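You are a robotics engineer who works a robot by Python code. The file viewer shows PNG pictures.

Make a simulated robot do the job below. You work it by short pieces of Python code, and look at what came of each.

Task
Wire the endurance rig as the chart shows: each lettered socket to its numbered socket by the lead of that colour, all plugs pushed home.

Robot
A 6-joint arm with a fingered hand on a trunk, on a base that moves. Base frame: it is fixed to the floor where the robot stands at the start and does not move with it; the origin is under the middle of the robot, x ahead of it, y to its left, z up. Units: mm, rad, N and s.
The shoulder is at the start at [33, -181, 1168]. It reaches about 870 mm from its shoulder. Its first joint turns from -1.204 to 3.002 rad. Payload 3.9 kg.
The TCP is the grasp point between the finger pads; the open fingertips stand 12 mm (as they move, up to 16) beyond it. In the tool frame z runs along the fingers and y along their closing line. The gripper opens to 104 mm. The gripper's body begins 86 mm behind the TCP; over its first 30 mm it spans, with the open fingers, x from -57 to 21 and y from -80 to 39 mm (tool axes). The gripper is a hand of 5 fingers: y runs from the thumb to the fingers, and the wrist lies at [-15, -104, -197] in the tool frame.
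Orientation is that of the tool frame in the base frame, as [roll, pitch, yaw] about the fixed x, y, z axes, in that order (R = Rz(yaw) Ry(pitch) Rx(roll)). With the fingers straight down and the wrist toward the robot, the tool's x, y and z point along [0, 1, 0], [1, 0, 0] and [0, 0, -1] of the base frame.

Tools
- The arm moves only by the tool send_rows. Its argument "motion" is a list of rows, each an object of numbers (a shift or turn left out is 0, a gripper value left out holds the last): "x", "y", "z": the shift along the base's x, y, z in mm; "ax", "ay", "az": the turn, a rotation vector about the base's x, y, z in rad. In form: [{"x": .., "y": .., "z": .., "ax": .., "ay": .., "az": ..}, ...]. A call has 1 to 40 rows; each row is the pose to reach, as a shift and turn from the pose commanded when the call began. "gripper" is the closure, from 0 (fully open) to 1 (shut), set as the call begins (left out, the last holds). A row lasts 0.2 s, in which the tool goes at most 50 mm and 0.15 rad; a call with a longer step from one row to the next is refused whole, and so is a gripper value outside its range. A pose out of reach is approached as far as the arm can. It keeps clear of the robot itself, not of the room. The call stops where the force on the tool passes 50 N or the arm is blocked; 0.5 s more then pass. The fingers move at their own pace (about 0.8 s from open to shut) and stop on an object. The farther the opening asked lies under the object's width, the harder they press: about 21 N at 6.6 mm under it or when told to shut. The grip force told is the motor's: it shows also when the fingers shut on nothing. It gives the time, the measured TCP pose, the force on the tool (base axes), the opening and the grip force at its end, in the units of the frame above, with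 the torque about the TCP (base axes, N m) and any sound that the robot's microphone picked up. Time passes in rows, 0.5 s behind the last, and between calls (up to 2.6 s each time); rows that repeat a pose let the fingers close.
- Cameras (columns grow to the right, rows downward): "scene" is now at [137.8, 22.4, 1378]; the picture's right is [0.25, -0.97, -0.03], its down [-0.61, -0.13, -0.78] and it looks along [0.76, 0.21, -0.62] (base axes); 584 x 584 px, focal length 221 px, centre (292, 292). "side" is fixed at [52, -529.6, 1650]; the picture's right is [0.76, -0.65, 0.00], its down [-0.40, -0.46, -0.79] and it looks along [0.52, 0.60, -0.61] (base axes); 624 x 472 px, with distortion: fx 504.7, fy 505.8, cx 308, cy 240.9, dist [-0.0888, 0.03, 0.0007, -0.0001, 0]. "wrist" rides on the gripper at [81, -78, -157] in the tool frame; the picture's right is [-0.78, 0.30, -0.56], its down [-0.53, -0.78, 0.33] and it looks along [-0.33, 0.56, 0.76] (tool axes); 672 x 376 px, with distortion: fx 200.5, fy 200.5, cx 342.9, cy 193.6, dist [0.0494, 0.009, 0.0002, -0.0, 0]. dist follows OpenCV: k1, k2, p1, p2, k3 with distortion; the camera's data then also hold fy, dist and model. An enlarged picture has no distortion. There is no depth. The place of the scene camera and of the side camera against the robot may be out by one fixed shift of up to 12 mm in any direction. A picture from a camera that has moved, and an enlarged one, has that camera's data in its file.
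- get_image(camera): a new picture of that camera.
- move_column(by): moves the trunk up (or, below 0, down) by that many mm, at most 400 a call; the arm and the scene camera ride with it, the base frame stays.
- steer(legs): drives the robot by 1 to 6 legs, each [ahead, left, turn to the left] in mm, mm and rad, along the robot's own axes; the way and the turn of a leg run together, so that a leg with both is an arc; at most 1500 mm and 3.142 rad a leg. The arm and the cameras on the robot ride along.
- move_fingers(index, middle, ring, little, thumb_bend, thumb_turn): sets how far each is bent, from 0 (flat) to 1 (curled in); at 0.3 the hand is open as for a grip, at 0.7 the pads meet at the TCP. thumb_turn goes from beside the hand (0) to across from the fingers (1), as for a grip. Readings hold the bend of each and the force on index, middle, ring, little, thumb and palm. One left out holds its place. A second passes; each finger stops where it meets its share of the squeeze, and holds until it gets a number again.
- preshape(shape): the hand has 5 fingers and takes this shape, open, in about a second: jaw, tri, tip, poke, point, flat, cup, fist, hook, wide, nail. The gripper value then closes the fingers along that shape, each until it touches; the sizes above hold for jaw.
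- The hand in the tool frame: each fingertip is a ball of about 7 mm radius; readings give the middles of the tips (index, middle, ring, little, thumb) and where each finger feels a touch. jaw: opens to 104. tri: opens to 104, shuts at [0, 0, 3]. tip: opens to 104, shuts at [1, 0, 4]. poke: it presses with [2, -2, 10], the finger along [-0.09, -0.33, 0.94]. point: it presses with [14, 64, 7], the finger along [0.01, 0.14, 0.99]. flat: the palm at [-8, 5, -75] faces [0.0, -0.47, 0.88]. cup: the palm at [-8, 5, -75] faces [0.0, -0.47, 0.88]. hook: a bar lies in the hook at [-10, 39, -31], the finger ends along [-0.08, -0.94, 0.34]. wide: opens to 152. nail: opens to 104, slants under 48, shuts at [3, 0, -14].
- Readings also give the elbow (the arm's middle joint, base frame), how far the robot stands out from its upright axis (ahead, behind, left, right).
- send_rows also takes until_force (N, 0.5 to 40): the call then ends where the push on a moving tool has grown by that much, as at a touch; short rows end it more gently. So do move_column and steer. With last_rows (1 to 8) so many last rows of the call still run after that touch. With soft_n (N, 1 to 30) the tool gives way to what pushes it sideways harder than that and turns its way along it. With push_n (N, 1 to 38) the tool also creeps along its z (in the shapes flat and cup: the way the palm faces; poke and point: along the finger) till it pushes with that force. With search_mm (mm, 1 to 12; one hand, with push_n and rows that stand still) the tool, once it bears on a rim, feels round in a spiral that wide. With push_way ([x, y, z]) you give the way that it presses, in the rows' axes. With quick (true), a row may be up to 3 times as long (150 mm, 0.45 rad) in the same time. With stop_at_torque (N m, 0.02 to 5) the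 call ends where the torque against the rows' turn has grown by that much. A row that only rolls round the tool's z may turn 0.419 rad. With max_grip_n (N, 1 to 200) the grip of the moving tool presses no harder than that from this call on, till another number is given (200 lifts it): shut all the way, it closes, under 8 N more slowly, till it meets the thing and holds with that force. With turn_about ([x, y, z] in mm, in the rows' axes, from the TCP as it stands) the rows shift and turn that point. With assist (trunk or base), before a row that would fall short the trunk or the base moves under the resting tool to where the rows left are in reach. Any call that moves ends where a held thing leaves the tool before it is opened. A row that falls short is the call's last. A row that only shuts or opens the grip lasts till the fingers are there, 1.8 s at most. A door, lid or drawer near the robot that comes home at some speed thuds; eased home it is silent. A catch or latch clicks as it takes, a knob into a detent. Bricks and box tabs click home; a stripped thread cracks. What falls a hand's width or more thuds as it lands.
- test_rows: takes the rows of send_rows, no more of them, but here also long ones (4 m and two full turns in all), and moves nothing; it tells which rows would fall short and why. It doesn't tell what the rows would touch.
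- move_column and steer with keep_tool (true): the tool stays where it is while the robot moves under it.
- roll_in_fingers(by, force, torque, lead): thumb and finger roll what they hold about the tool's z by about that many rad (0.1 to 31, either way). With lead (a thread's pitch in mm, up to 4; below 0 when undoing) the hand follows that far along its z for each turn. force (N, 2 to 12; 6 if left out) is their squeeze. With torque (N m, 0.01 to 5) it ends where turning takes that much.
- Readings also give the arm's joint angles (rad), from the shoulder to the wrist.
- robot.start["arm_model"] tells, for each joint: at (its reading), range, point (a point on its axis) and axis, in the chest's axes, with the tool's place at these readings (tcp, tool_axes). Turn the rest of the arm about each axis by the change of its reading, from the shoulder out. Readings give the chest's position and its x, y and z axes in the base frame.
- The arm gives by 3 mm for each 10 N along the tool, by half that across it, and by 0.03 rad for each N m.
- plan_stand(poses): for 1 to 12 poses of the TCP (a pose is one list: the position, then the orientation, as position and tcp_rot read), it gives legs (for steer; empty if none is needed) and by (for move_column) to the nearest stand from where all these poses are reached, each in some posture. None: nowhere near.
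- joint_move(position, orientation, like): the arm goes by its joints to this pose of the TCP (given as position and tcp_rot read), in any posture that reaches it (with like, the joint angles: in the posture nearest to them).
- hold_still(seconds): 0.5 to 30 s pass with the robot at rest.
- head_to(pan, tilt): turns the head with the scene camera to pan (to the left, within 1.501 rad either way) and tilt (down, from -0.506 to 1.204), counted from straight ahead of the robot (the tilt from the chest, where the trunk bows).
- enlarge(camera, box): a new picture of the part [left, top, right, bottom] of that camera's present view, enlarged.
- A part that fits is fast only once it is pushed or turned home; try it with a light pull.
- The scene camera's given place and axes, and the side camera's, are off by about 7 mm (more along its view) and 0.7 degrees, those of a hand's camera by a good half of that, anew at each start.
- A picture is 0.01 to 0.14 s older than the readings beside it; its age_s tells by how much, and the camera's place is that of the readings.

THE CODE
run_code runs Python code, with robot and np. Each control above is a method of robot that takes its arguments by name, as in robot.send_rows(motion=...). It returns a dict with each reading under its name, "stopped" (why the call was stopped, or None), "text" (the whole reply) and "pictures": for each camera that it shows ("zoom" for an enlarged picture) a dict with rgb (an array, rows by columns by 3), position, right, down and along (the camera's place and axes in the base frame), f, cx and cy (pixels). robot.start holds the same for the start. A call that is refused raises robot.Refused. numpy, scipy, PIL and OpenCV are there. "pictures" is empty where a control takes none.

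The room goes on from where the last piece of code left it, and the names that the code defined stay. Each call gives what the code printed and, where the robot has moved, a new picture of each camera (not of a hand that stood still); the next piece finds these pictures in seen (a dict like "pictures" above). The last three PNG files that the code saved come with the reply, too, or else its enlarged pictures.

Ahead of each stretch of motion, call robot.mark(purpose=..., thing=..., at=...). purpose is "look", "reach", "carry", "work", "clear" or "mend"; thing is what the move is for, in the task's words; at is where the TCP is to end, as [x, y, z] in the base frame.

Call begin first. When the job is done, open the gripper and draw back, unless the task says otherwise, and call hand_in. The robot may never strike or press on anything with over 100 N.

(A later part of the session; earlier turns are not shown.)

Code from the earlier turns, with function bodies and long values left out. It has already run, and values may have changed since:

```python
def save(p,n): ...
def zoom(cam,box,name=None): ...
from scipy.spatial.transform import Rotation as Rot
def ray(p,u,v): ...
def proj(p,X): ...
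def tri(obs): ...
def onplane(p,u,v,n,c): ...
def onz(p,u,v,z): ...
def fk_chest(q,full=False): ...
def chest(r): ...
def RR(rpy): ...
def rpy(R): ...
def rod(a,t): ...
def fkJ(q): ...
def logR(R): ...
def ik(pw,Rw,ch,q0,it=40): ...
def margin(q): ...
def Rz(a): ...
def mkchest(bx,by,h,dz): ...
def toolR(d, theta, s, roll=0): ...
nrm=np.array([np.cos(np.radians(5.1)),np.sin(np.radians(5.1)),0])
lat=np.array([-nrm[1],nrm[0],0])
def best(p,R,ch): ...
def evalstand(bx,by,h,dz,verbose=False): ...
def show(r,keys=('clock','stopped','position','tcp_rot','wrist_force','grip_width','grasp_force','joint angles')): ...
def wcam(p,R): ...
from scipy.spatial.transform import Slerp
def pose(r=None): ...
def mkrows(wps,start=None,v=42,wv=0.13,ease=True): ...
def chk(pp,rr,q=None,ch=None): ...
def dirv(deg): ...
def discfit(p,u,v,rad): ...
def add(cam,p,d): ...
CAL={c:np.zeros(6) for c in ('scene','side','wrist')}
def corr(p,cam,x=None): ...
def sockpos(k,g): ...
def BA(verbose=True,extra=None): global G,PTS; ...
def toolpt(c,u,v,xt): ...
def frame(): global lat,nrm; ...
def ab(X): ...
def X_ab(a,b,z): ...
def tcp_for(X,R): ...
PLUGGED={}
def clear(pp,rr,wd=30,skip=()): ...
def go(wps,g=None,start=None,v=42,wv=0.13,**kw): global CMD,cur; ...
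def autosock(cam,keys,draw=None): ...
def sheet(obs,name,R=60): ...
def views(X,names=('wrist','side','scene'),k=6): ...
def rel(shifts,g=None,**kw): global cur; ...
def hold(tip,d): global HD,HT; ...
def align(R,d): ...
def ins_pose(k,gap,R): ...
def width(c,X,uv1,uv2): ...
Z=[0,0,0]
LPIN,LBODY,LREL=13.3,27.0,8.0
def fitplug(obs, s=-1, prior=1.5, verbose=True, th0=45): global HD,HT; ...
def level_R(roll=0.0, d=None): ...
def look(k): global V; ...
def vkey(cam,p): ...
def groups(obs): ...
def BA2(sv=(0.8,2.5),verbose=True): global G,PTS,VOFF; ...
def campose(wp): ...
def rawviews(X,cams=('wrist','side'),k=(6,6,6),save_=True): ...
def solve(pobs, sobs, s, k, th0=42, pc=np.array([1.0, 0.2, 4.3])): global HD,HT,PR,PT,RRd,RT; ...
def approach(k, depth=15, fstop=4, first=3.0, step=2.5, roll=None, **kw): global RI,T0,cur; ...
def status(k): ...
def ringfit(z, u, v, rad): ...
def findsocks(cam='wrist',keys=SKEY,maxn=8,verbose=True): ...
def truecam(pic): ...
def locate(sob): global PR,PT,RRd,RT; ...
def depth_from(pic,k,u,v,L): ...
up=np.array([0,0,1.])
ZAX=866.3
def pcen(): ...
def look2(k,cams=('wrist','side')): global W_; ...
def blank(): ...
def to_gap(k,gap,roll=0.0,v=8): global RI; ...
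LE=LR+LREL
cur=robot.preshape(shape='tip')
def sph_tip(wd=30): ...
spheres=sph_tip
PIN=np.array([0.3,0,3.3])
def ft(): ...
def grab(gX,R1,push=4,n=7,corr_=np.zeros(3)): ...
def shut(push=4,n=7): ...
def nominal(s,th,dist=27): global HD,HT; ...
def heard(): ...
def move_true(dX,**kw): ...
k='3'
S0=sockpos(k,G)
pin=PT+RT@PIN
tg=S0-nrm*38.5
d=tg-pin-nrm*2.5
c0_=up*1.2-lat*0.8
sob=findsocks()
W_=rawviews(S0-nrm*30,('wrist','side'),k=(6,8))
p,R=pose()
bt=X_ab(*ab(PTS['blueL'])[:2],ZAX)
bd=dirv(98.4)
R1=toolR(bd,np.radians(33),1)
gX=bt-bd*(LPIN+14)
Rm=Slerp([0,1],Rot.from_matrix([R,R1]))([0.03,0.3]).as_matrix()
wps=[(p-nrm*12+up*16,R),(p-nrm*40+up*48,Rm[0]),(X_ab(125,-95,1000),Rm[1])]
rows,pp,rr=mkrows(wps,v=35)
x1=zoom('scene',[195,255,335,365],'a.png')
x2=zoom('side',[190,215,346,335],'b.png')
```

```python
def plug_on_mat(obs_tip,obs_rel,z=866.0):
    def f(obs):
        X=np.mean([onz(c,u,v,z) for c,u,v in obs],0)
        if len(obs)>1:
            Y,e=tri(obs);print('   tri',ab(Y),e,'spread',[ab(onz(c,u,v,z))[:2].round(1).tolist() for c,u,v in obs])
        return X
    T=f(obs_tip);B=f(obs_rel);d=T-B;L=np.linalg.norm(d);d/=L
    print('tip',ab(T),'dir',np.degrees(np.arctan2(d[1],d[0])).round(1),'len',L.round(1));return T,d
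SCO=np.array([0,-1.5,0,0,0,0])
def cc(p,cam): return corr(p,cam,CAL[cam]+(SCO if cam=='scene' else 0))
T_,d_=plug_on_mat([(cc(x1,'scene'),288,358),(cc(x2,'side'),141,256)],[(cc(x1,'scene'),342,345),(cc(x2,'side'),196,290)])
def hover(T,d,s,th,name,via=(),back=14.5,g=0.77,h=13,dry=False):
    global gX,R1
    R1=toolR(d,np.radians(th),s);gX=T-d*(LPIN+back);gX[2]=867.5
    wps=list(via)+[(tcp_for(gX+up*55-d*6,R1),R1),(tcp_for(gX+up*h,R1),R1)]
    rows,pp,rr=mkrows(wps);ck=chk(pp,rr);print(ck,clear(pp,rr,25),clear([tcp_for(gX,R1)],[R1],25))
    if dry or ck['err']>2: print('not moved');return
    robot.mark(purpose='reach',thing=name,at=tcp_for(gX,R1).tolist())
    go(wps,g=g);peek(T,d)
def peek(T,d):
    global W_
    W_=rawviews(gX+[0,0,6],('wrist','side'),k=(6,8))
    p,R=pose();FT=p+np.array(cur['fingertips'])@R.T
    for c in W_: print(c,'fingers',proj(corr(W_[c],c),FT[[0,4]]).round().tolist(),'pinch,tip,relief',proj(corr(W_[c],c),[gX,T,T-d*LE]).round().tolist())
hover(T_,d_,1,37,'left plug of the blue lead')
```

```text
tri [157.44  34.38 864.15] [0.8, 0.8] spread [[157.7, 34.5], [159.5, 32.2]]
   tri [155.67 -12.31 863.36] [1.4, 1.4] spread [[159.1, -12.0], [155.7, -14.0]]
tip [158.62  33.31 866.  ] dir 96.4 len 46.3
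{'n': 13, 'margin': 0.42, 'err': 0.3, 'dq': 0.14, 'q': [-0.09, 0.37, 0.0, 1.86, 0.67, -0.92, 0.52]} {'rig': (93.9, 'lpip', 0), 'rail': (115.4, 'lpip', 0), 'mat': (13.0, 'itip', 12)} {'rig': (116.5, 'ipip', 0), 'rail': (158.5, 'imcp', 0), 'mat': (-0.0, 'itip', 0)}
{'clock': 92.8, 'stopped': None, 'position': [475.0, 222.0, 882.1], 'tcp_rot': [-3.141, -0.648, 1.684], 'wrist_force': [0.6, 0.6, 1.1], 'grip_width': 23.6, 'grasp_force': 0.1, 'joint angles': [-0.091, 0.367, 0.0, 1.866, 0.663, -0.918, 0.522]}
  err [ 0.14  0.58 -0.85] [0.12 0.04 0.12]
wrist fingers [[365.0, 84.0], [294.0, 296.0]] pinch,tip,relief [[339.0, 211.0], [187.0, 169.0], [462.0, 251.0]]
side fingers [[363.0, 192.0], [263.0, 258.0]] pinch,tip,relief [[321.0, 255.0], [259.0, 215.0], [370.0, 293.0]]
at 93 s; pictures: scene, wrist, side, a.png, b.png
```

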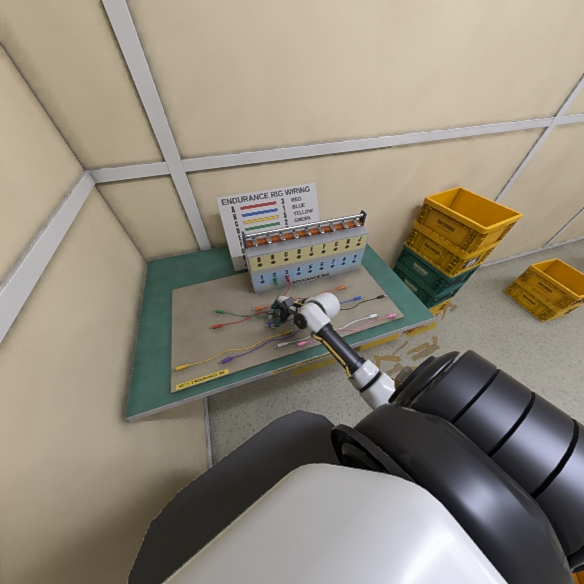

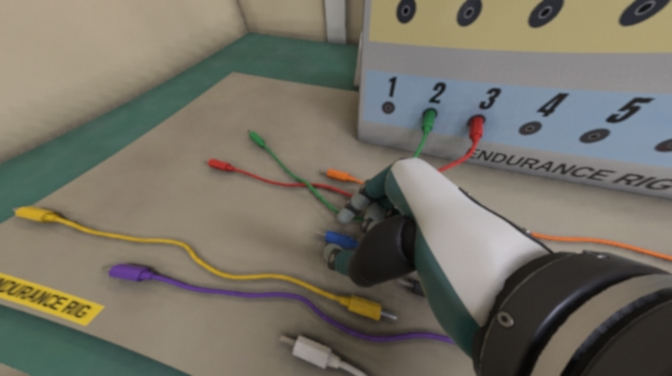

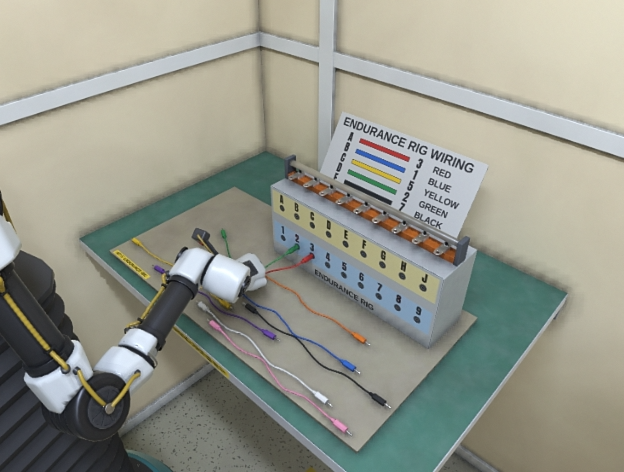

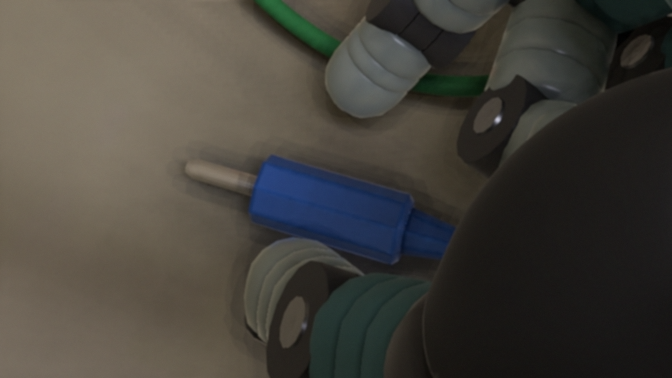

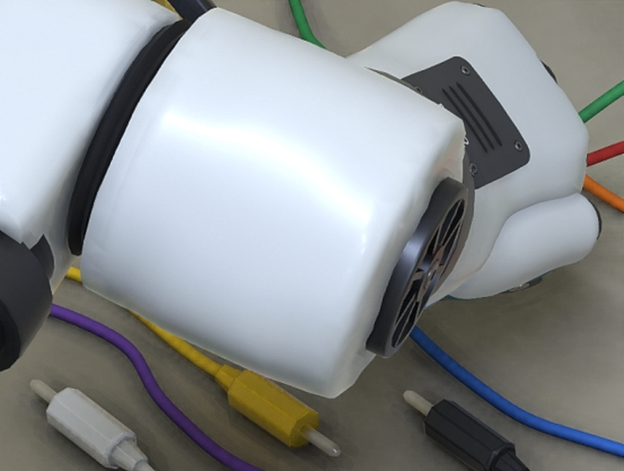

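```python
def grab(gX,R1,push=4):
    p,R=pose();pc_,_=campose(robot.get_image(camera='wrist')['pictures']['wrist']);p=(p+pc_)/2
    d=tcp_for(gX+[0,0,1.5],R1)-p
    rel([d*0.55,d])
    rel([Z]*2,push_n=push,push_way=[0,0,-1]);ft();p,R=pose();print('  pinch',ab(p+R@PIN),'target',ab(gX))
    return cur['finger forces'][0]>0.5 and cur['finger forces'][4]>0.5
ok=grab(gX,R1);print(ok)
if ok: shut(n=6)
W_=rawviews(gX,('wrist',),k=(6,8))
```

```text
{'clock': 93.5, 'stopped': None, 'position': [473.7, 221.1, 872.6], 'wrist_force': [0.0, 0.4, 0.2], 'torque': [0.01, -0.03, 0.04], 'grip_width': 23.6, 'grasp_force': 0.1, 'finger forces': [0.0, 0.1, 0.1, 0.0, 0.1, 0.0]}
{'clock': 94.4, 'stopped': None, 'position': [474.2, 221.1, 871.5], 'wrist_force': [-0.1, -0.6, 4.3], 'torque': [-0.04, 0.11, 0.04], 'grip_width': 24.0, 'grasp_force': 0.0, 'finger forces': [0.3, 0.0, 0.0, 0.1, 4.0, 0.0]}
  tips [1.5, 18.2, 4.4] [0.5, -19.9, 3.1] touch [[-5.5, 19.1, 11.2], None, None, None, [-4.9, -22.5, 11.1]]
  pinch [158.55   5.27 869.05] target [157.86   5.52 867.5 ]
False
at 94 s; pictures: scene, wrist, side, a.png
```

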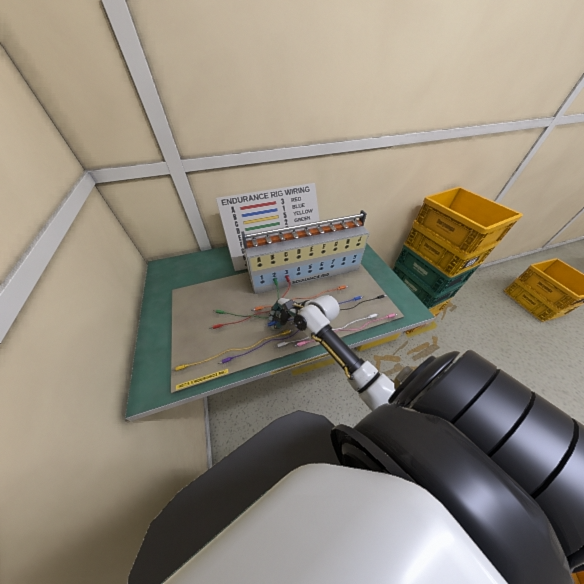

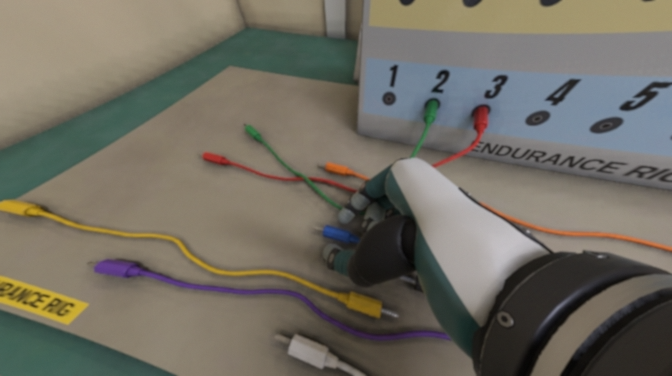

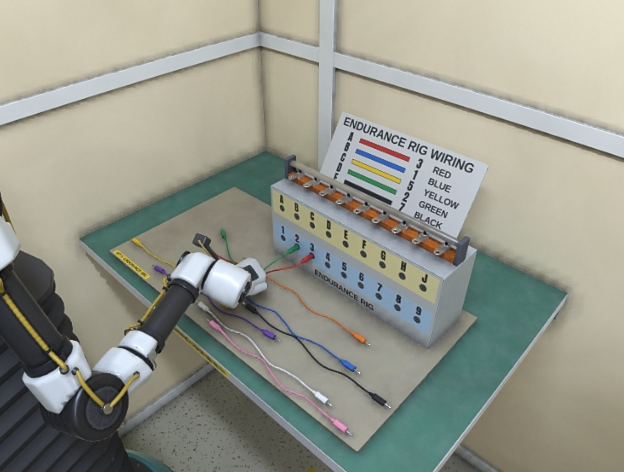

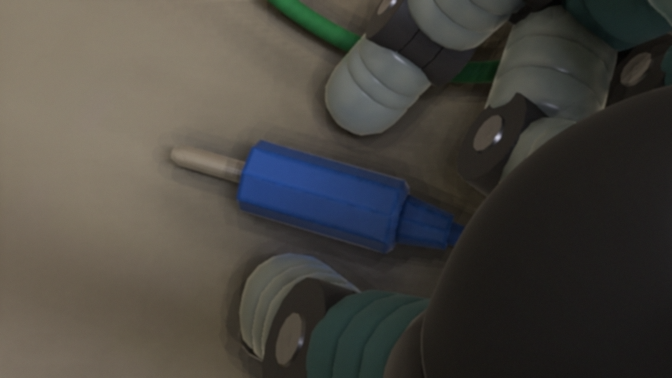

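```python
shut(n=6)
W_=rawviews(gX,('wrist',),k=(6,8))
def carry_plan(k,s,th,gap=9,yaw=0,roll=0,mid=(),dlat=0,lift=22,v=35):
    nominal(s,th,27.5)
    R3=Rz(np.radians(yaw))@level_R(np.radians(roll));p3=ins_pose(k,gap,R3)+lat*dlat;p,R=pose()
    SL=Slerp([0,1],Rot.from_matrix([R,R3]))
    wps=[(p+up*lift,SL(0.02).as_matrix())]+[(np.array(X),SL(f).as_matrix()) for X,f in mid]+[(p3-nrm*18,SL(0.94).as_matrix()),(p3,R3)]
    rows,pp,rr=mkrows(wps,v=v,wv=0.12);print(chk(pp,rr),clear(pp,rr,10),'home',clear([ins_pose(k,-13.3,level_R(np.radians(roll)))],[level_R(np.radians(roll))],10))
    return wps
wps=carry_plan('1',1,36,mid=[(X_ab(110,8,925),0.5)])
```

```text
{'clock': 96.1, 'stopped': None, 'position': [474.3, 221.5, 872.0], 'wrist_force': [-0.7, 0.3, 4.6], 'torque': [0.05, 0.03, -0.02], 'grip_width': 1.5, 'grasp_force': 21.5, 'finger forces': [18.8, 0.0, 0.0, 0.1, 19.7, 0.0]}
  tips [1.7, 7.1, 3.4] [1.1, -12.2, 3.2] touch [[1.1, 2.3, 5.8], None, None, None, [-0.2, -6.6, 5.1]]
  pinch [158.42   5.66 869.55]
{'n': 15, 'margin': 0.22, 'err': 0.0, 'dq': 0.17, 'q': [0.44, -0.17, 0.0, 1.14, -0.99, -1.36, 2.24]} {'rig': (30.7, 'itip', 14), 'rail': (69.0, 'cam', 14), 'mat': (22.5, 'itip', 0), 'plug2': (21.8, 'itip', 14)} home {'rig': (8.4, 'itip', 0), 'rail': (49.4, 'cam', 0), 'mat': (52.4, 'itip', 0), 'plug2': (19.6, 'mpip', 0)}
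at 96 s; pictures: scene, wrist, side, a.png
```

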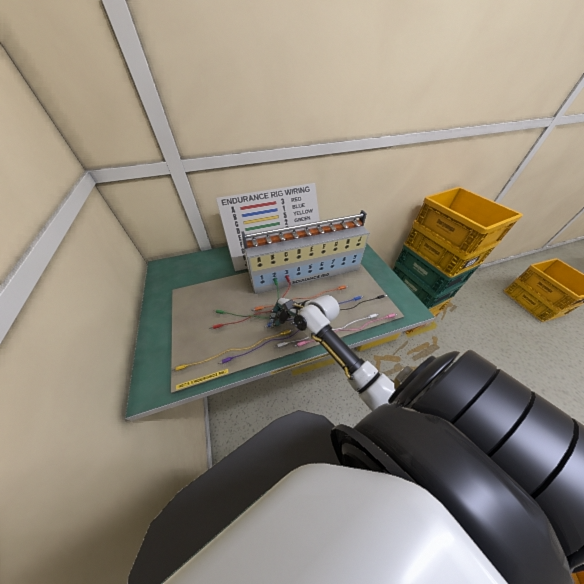

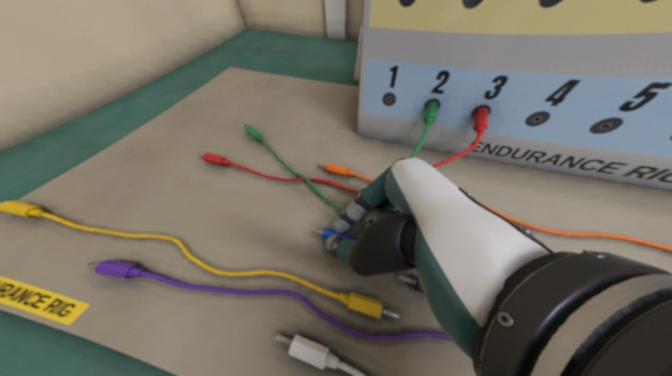

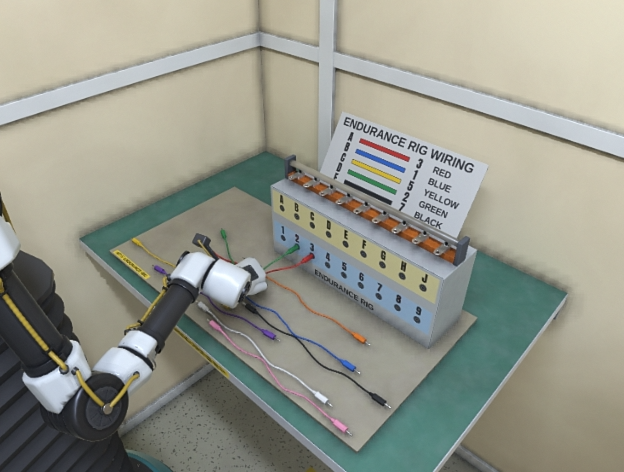

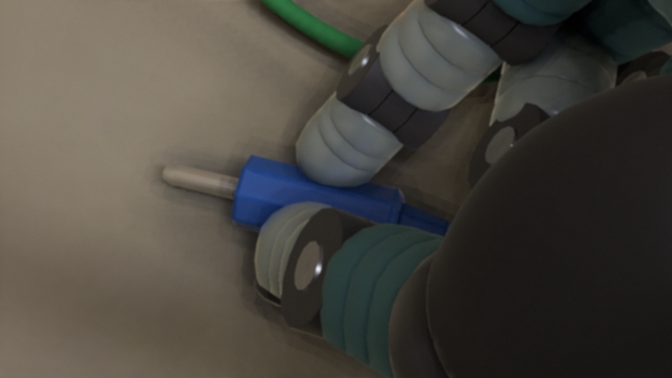

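```python
robot.mark(purpose='carry',thing='blue lead plug to socket 1',at=ins_pose('1',-13.3,level_R()).tolist())
rel([up*6,up*14,up*22]);ft()
W_=rawviews(gX+up*20,('wrist',),k=(6,8))
```

```text
{'clock': 97.3, 'stopped': 'stopped in row 3: the held thing left the tool; the commanded pose is now the measured one', 'position': [476.4, 221.0, 885.4], 'wrist_force': [0.3, 0.9, 0.3], 'torque': [0.02, 0.0, 0.01], 'grip_width': 0.0, 'grasp_force': 16.8, 'finger forces': [0.0, 0.1, 0.0, 0.1, 0.0, 0.0]}
  tips [2.8, -0.2, 2.5] [-2.5, -5.1, 1.0] touch None
at 97 s; pictures: scene, wrist, side, a.png
```

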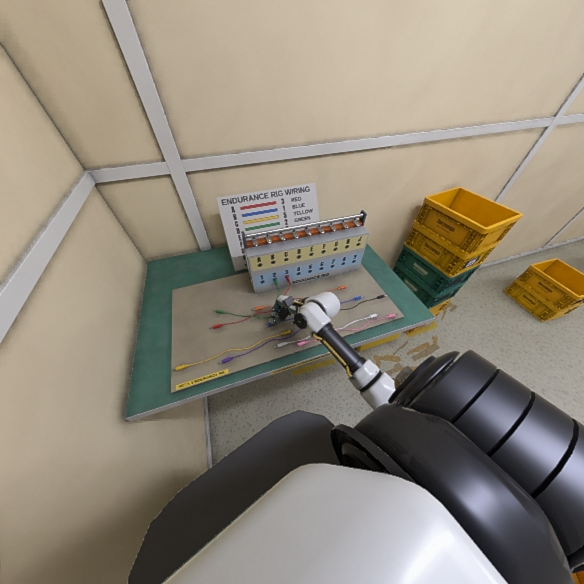

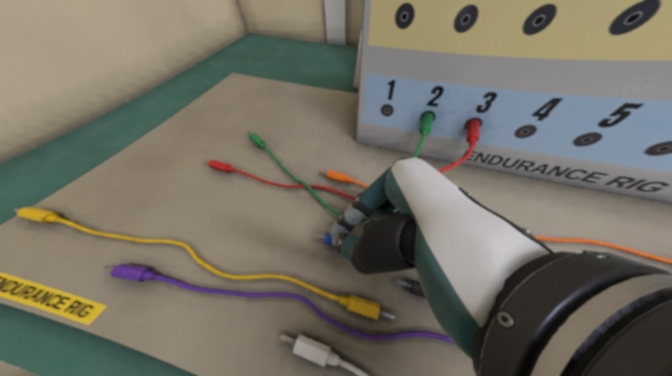

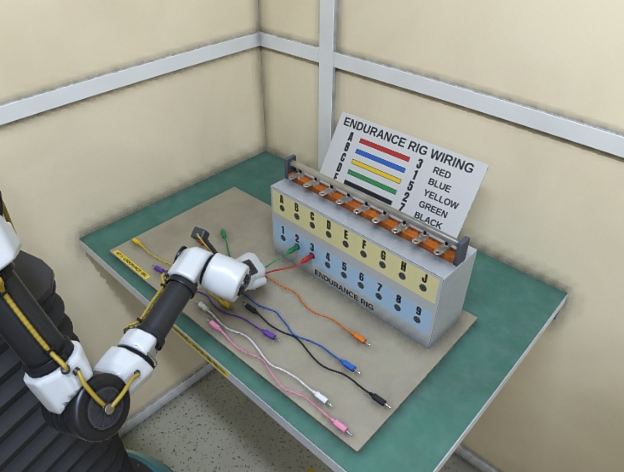

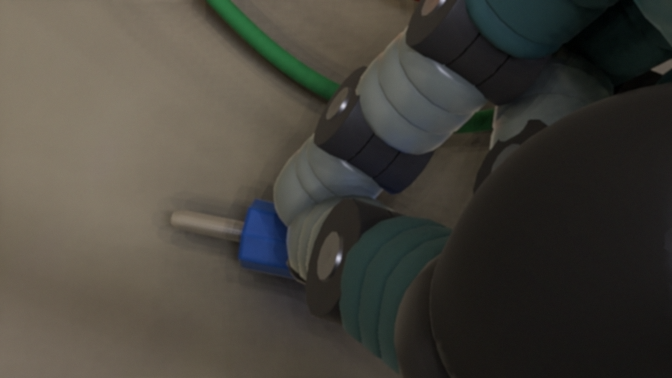

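```python
PINT=np.array([0.3,0,3.3]);PINN=np.array([2.5,0,-14.5])
def sph_nail(wd=30):
    h=wd/2+7
    return {'itip':(2.5,h,-14.5,7),'idip':(4,h+17,-26,8),'ipip':(6,h*0.4+28,-50,9),'imcp':(8,22,-75,13),
       'ttip':(2.5,-h,-14.5,7),'tip':(2.5,-h-22,-21,9),'tmcp':(0,-h*0.3-40,-58,15),
       'mpip':(-11,20,-30,9),'rpip':(-29,17,-37,9),'lpip':(-44,15,-45,8),'ldip':(-43,-11,-56,8),'lmcp':(-46,15,-88,13),
       'palm':(-17,-20,-105,42),'flange':(-15,-65,-145,45),'wrist':(-15,-104,-197,62),'cam':(87,-84,-166,30)}
def shape(n):
    global cur,PIN,spheres
    cur=robot.preshape(shape=n);PIN=PINN if n=='nail' else PINT;spheres=sph_nail if n=='nail' else sph_tip
R1=toolR(d_,np.radians(14),1)
robot.mark(purpose='mend',thing='left plug of the blue lead',at=(gX-R1@PINN).tolist())
go([(gX+up*45-R1@PINN,R1)],g=0.4)
shape('nail')
W_=rawviews(gX,('wrist',),k=(6,8));x1=zoom('scene',[235,295,305,365],'b.png')
print(proj(corr(W_['wrist'],'wrist'),[T_,T_-d_*LE]))
```

```text
{'clock': 98.8, 'stopped': None, 'position': [473.7, 223.4, 898.0], 'tcp_rot': [-3.137, -0.249, 1.68], 'wrist_force': [0.6, -0.5, 0.2], 'grip_width': 60.6, 'grasp_force': 0.0, 'joint angles': [0.017, 0.103, 0.0, 1.937, 0.113, -1.267, 0.393]}
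  err [-0.79 -1.31  0.17] [ 0.24  0.28 -0.07]
[[196.   131.22]
 [440.45 244.68]]
at 100 s; pictures: scene, wrist, side, a.png, b.png
```

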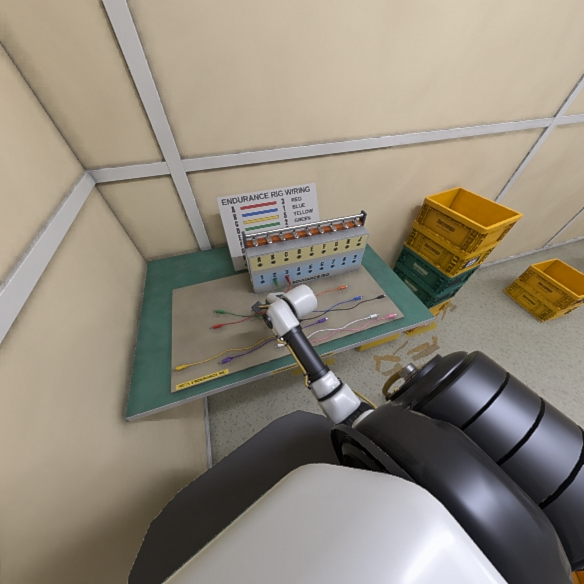

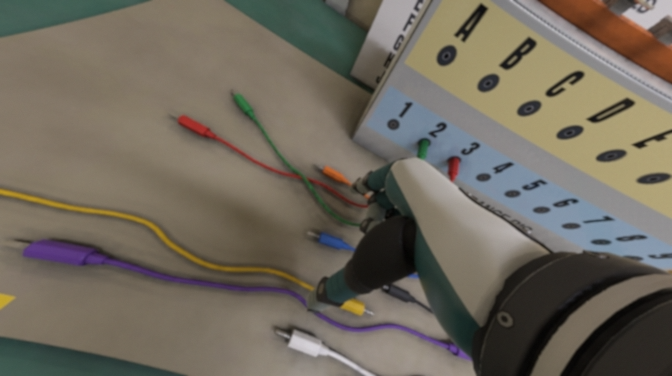

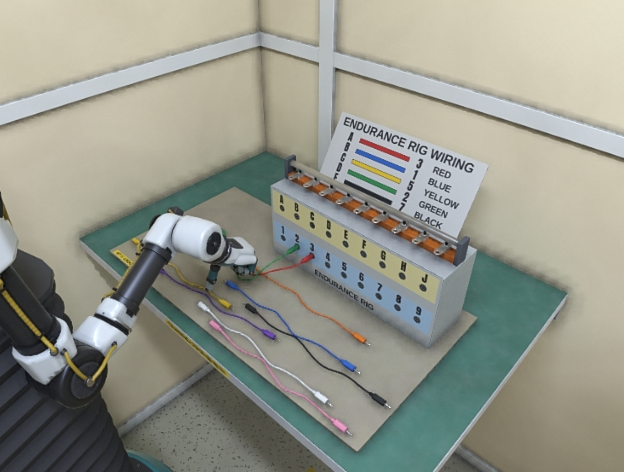

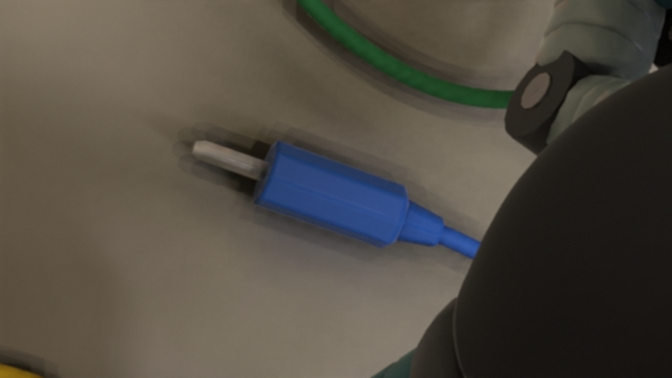

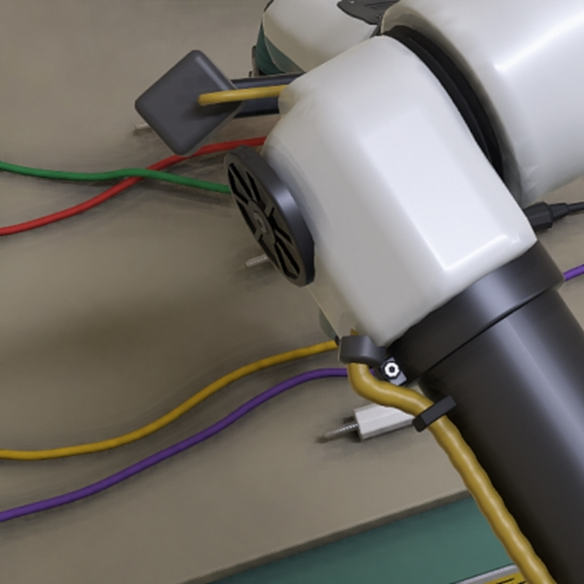

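```python
locate(findsocks(verbose=False));c=truecam(W_['wrist'])
T_,d_=plug_on_mat([(c,193,148)],[(c,441,232)],865.7)
OFF=(PT-PR);print('pose offset',OFF)
R1=toolR(d_,np.radians(14),1);gX=T_-d_*(LPIN+15);gX[2]=867.3
p,R=pose()
go([(tcp_for(gX+up*22,R1),R1),(tcp_for(gX+up*3,R1),R1)],start=(PT,RT),g=0.78,v=11)
rel([Z]*3,push_n=3,push_way=[0,0,-1]);ft();p,R=pose();print('pinch',ab(p+R@PIN),ab(gX))
W_=rawviews(gX,('wrist','side'),k=(6,8))
```

```text
tip [161.13  34.6  865.7 ] dir 102.6 len 48.2
pose offset [-0.03  2.16  0.59]
{'clock': 101.2, 'stopped': None, 'position': [473.8, 223.2, 856.0], 'tcp_rot': [-3.139, -0.248, 1.789], 'wrist_force': [0.0, -0.2, -0.2], 'grip_width': 30.8, 'grasp_force': 0.1, 'joint angles': [0.003, 0.138, 0.0, 1.817, 0.223, -1.138, 0.269]}
  err [-1.05 -2.57  0.37] [ 0.17  0.19 -0.08]
{'clock': 102.3, 'stopped': None, 'position': [473.4, 224.2, 851.8], 'wrist_force': [-0.9, 0.4, 1.3], 'torque': [-0.04, -0.01, 0.03], 'grip_width': 23.8, 'grasp_force': 0.1, 'finger forces': [0.1, 0.0, 0.1, 0.0, 0.9, 0.0]}
  tips [2.1, 19.6, -14.9] [1.6, -18.4, -14.9] touch [None, None, None, None, [-2.6, -21.8, -6.9]]
pinch [158.86   5.07 866.47] [157.3    6.56 867.3 ]
at 102 s; pictures: scene, wrist, side, a.png, b.png
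```

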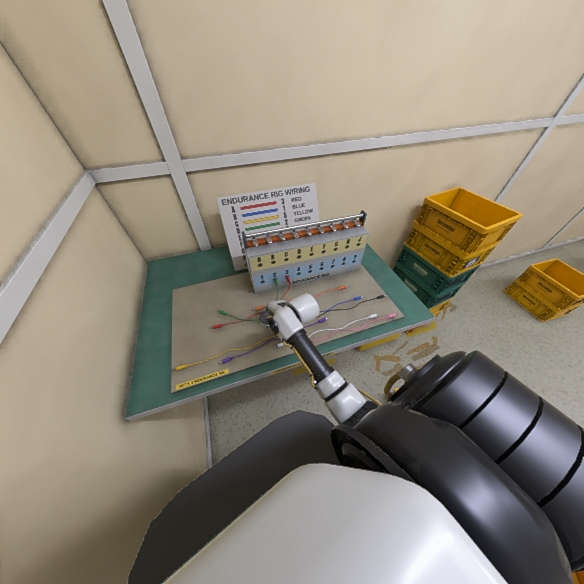

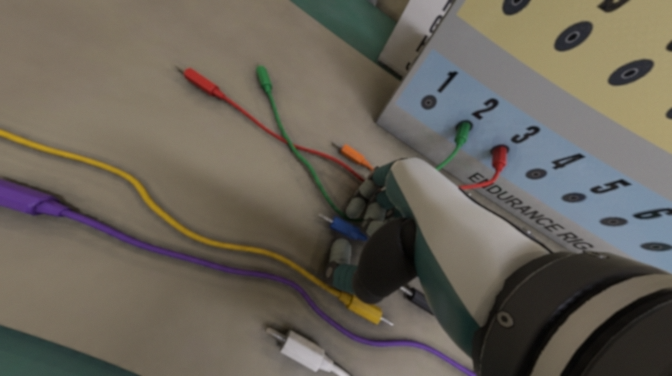

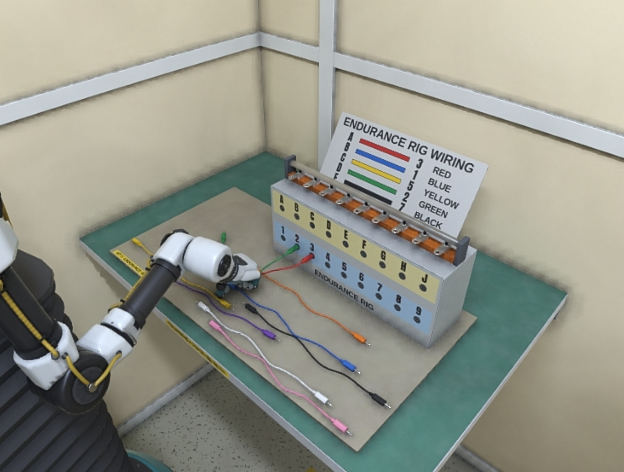

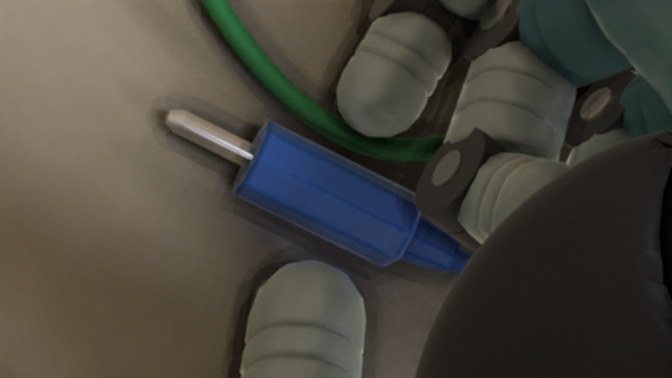

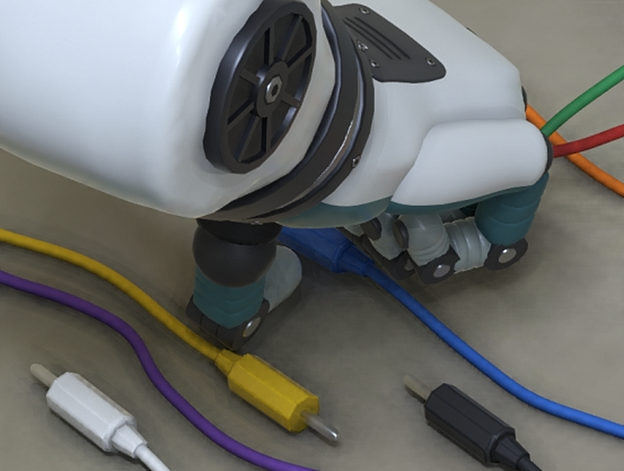

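```python
yv=pose()[1][:,1].copy();yv[2]=0;yv/=np.linalg.norm(yv)
rel([up*4,up*6.5],g=0.78)
rel([Z,-yv*5,-yv*12,-yv*18,-yv*13],g=0.835);ft()
W_=rawviews(gX-yv*12,('wrist','side'),k=(6,8))
```

```text
{'clock': 103.1, 'stopped': None, 'position': [476.0, 223.7, 858.1], 'wrist_force': [0.2, -0.9, -0.5], 'torque': [0.0, 0.01, -0.02], 'grip_width': 23.2, 'grasp_force': 0.0, 'finger forces': [0.0, 0.0, 0.0, 0.1, 0.1, 0.1]}
{'clock': 105.0, 'stopped': None, 'position': [460.3, 220.0, 858.2], 'wrist_force': [1.1, -1.0, 0.9], 'torque': [0.0, 0.01, 0.02], 'grip_width': 18.7, 'grasp_force': 0.0, 'finger forces': [0.0, 0.0, 0.1, 0.1, 0.1, 0.0]}
  tips [2.8, 17.5, -13.4] [1.9, -17.3, -15.1] touch None
at 106 s; pictures: scene, wrist, side, a.png, b.png
```

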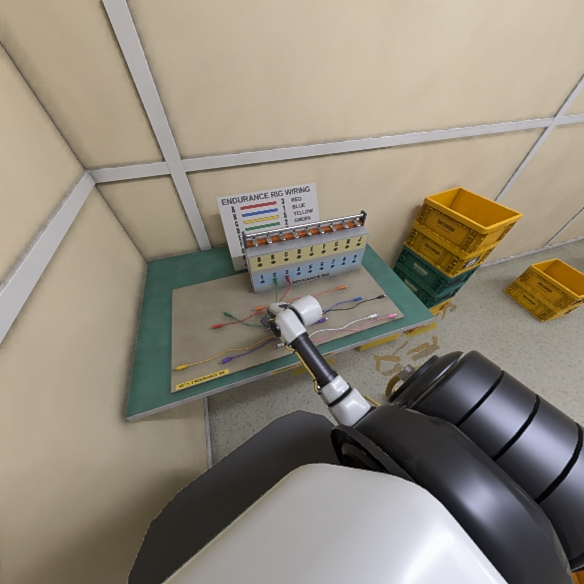

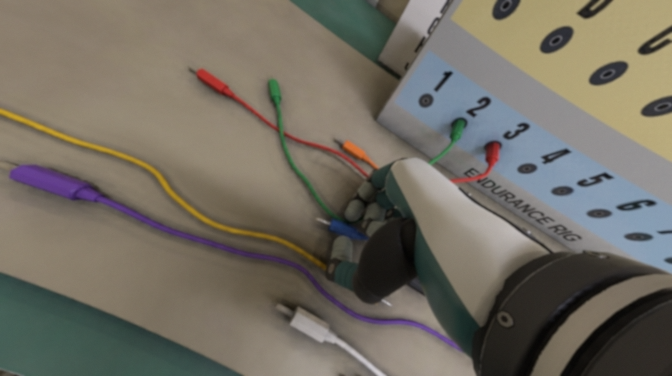

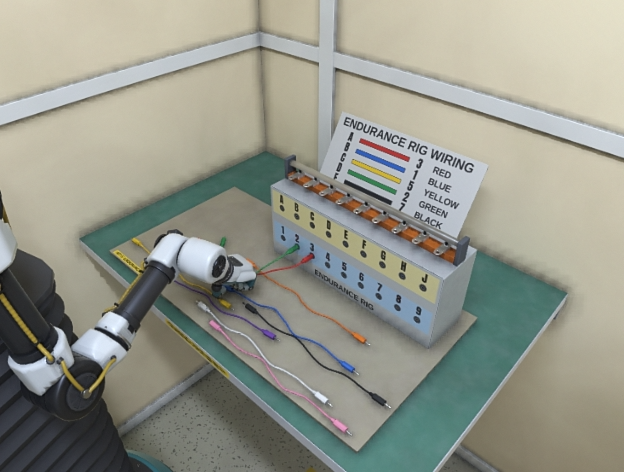

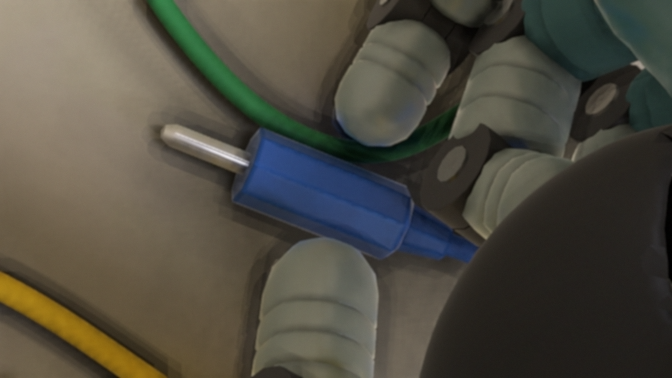

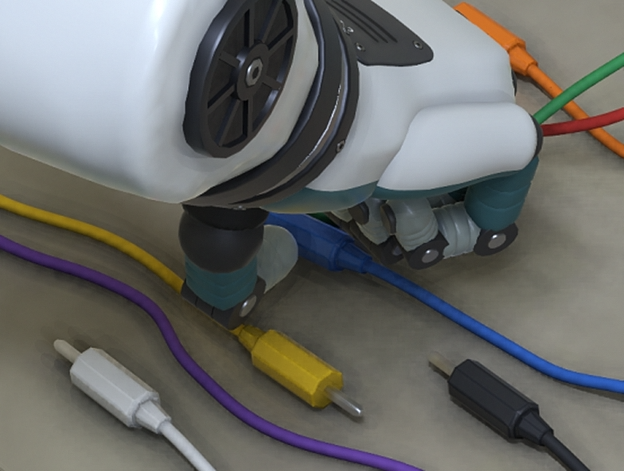

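```python
rel([up*8+yv*2,up*20+yv*3,up*24+yv*2])
W_=rawviews(gX-yv*8,('wrist','side'),k=(4,8))
```

```text
{'clock': 106.5, 'stopped': None, 'position': [461.9, 220.4, 882.3], 'wrist_force': [-0.1, -0.5, -0.3], 'torque': [-0.02, -0.01, 0.02], 'grip_width': 17.7, 'grasp_force': 0.1, 'finger forces': [0.0, 0.1, 0.0, 0.0, 0.0, 0.0]}
at 107 s; pictures: scene, wrist, side, a.png, b.png
```

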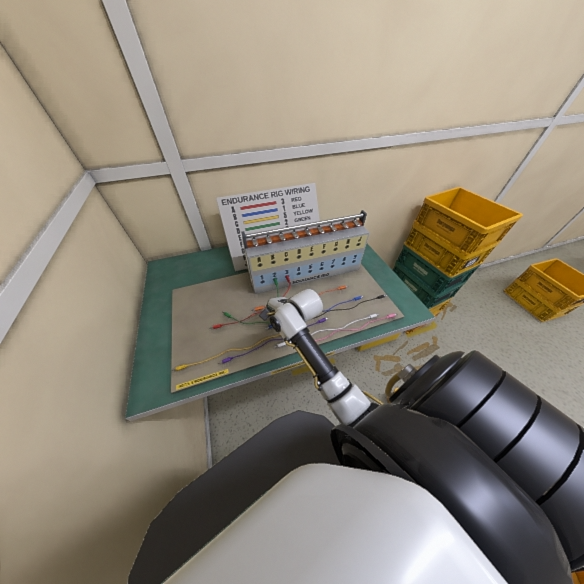

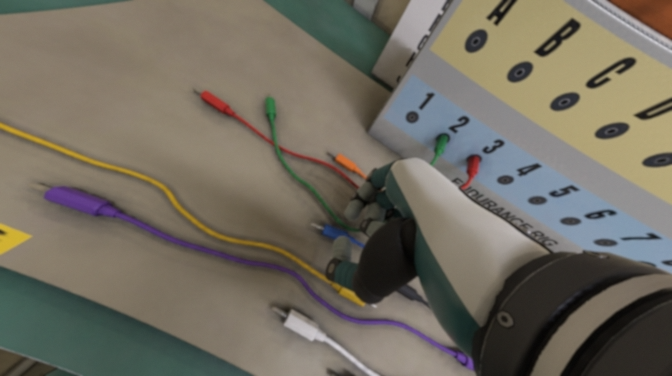

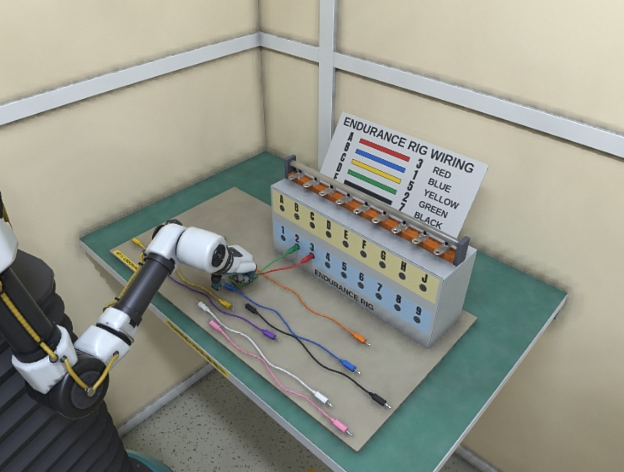

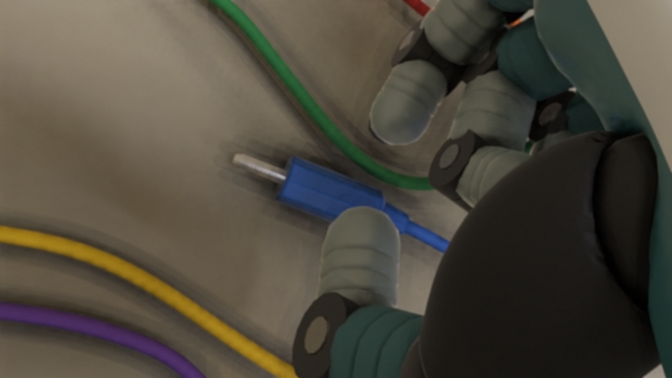

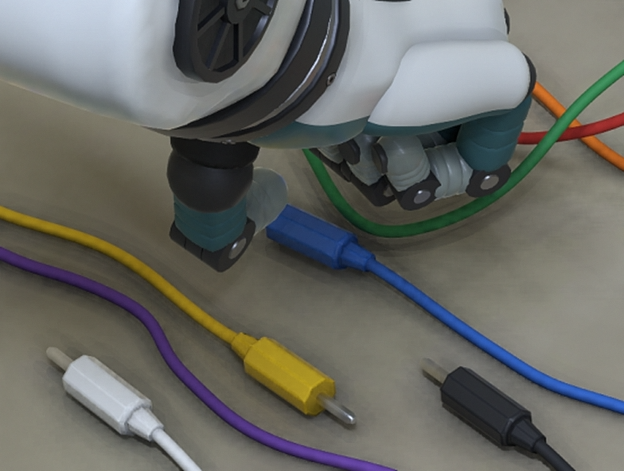

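```python
locate(findsocks(verbose=False));c=truecam(W_['wrist']);cd=cc(W_['side'],'side')
T_,d_=plug_on_mat([(c,233,158)],[(c,407,227)],865.7)
for uv in ((300,92),(350,152),(385,177),(420,184)):
    X=onz(c,*uv,861.7)-T_;print('cord',X@-d_,X@np.cross(d_,up))
R1=toolR(d_,np.radians(14),1);gX=T_-d_*(LPIN+11);gX[2]=867.3
yv=R1[:,1]
go([(tcp_for(gX+up*16-yv*1,R1),R1),(tcp_for(gX+up*3-yv*0.7,R1),R1)],start=(PT,RT),v=8)
W_=rawviews(gX,('wrist','side'),k=(6,8))
```

```text
tip [170.9  33.5 865.7] dir 106.4 len 48.5
cord 11.096450334576549 26.432594540615526
cord 29.2864012246247 15.480998203025713
cord 40.55918572073264 12.554302767377933
cord 50.70828874882625 14.544555002361422
{'clock': 107.9, 'stopped': None, 'position': [464.2, 226.7, 854.4], 'tcp_rot': [3.139, -0.246, 1.854], 'wrist_force': [0.1, 0.1, -0.1], 'grip_width': 17.8, 'grasp_force': 0.1, 'joint angles': [-0.014, 0.14, 0.0, 1.843, 0.264, -1.145, 0.208]}
  err [-0.94 -1.24 -1.23] [ 0.13 -0.11 -0.19]
at 108 s; pictures: scene, wrist, side, a.png, b.png
```

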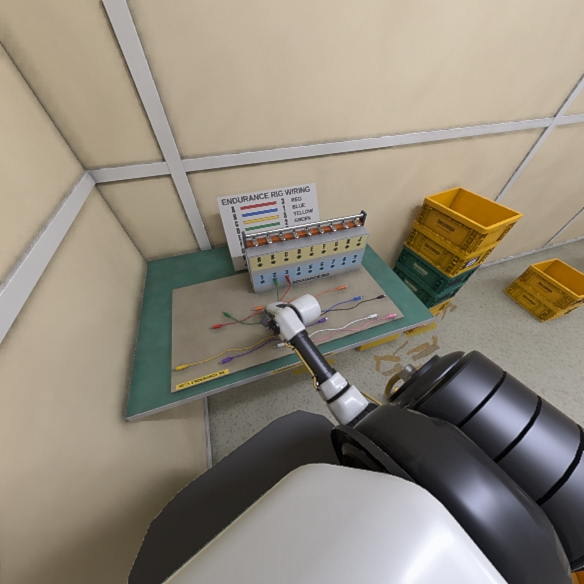

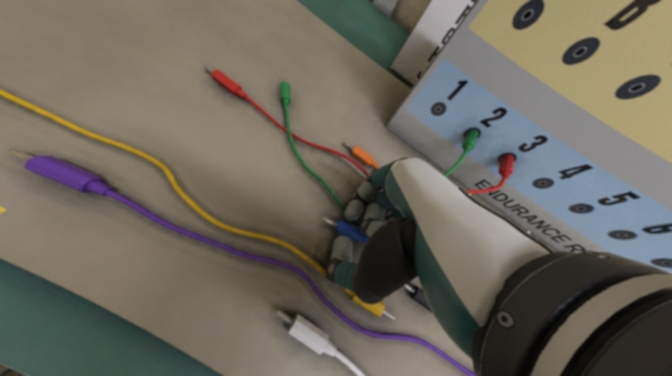

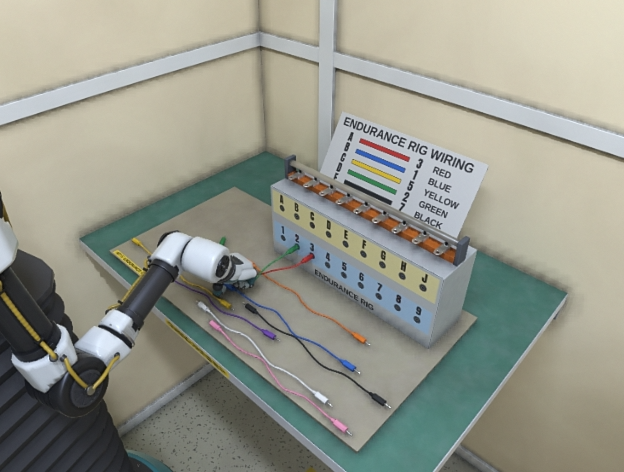

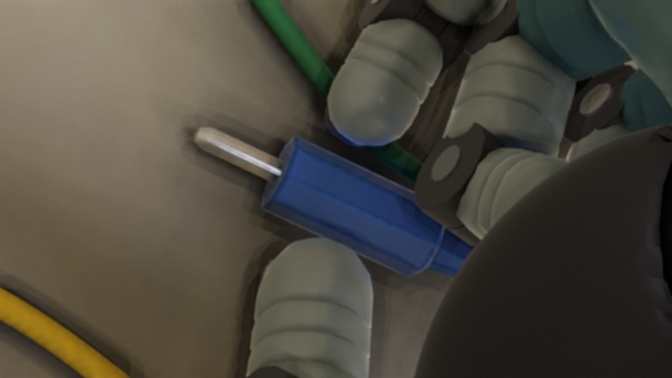

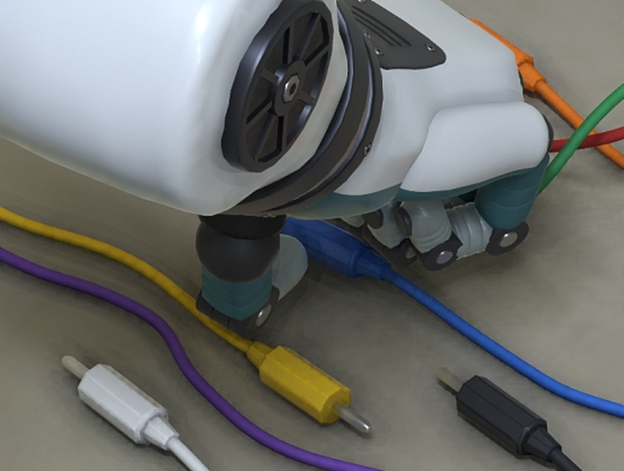

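```python
rel([up*1.5-yv*0.7]*2,g=0.875)
rel([Z]*4,push_n=3,push_way=[0,0,-1]);ft();p,R=pose();print('pinch',ab(p+R@PIN),ab(gX))
W_=rawviews(gX,('wrist',),k=(6,8))
```

```text
{'clock': 108.9, 'stopped': None, 'position': [464.2, 227.1, 856.8], 'wrist_force': [0.1, 0.6, 0.2], 'torque': [-0.03, 0.01, -0.02], 'grip_width': 11.3, 'grasp_force': 0.0, 'finger forces': [1.2, 0.0, 0.0, 0.0, 1.1, 0.0]}
{'clock': 110.0, 'stopped': None, 'position': [463.9, 226.9, 853.9], 'wrist_force': [1.1, 0.6, 4.2], 'torque': [0.02, -0.08, -0.01], 'grip_width': 13.3, 'grasp_force': 0.0, 'finger forces': [0.0, 0.1, 0.0, 0.0, 0.0, 0.0]}
  tips [2.7, 14.0, -13.7] [3.3, -14.0, -15.0] touch None
pinch [168.16   8.59 868.57] [166.04   9.69 867.3 ]
at 110 s; pictures: scene, wrist, side, a.png
```

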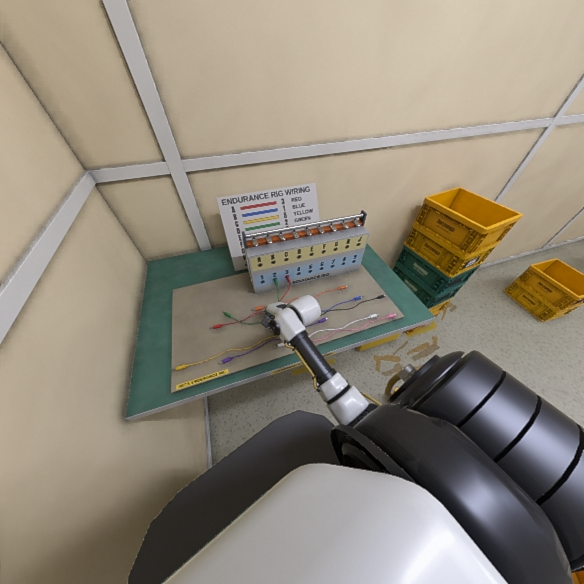

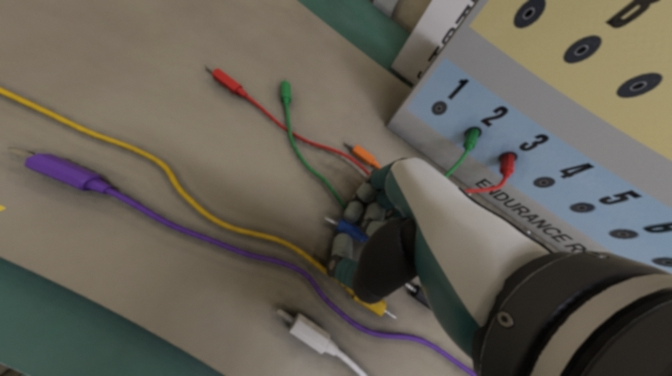

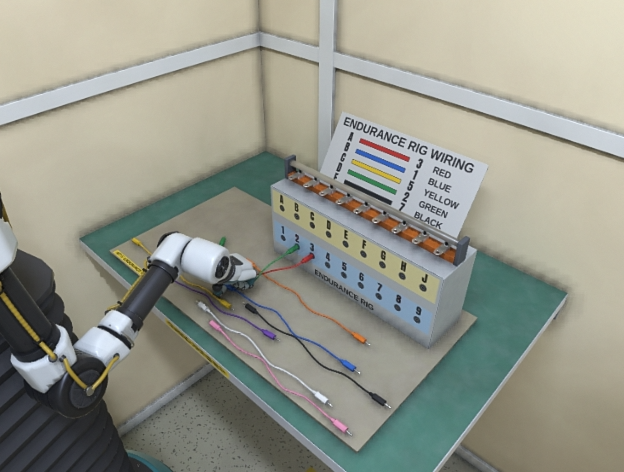

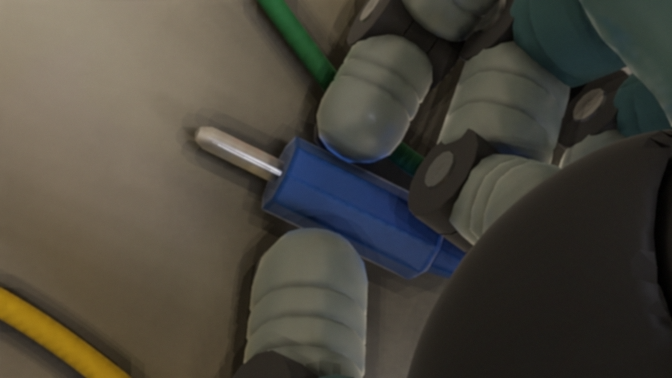

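```python
rel([Z]*3,g=0.70,push_n=1.5,push_way=[0,0,-1]);ft()
rel([up*5,up*6],g=0.70)
rel([Z]*2,g=0.85)
rel([Z]*4,push_n=3,push_way=[0,0,-1]);ft();p,R=pose();print('pinch',ab(p+R@PIN),ab(gX))
W_=rawviews(gX,('wrist',),k=(6,8))
```

```text
{'clock': 111.5, 'stopped': None, 'position': [464.7, 226.4, 853.7], 'wrist_force': [1.3, 0.1, 1.7], 'torque': [0.01, -0.02, 0.02], 'grip_width': 34.3, 'grasp_force': 0.1, 'finger forces': [0.0, 0.0, 0.1, 0.0, 0.1, 0.0]}
  tips [1.3, 25.2, -12.7] [1.5, -23.0, -14.6] touch None
{'clock': 112.3, 'stopped': None, 'position': [462.2, 226.7, 858.9], 'wrist_force': [-0.4, -0.2, 0.0], 'torque': [0.02, 0.0, -0.05], 'grip_width': 31.4, 'grasp_force': 0.1, 'finger forces': [0.0, 0.1, 0.0, 0.0, 0.0, 0.1]}
{'clock': 113.9, 'stopped': None, 'position': [462.3, 226.7, 859.0], 'wrist_force': [-0.7, -0.8, 0.5], 'torque': [0.01, 0.0, -0.01], 'grip_width': 16.1, 'grasp_force': 0.0, 'finger forces': [0.0, 0.1, 0.1, 0.1, 0.0, 0.0]}
{'clock': 115.0, 'stopped': None, 'position': [463.7, 226.7, 855.2], 'wrist_force': [-0.3, -0.2, 0.2], 'torque': [0.02, 0.0, -0.01], 'grip_width': 16.0, 'grasp_force': 0.0, 'finger forces': [0.1, 0.0, 0.1, 0.0, 0.0, 0.0]}
  tips [2.4, 15.5, -13.5] [3.4, -16.2, -14.8] touch None
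pinch [168.29   8.39 869.87] [166.04   9.69 867.3 ]
at 115 s; pictures: scene, wrist, side, a.png
```

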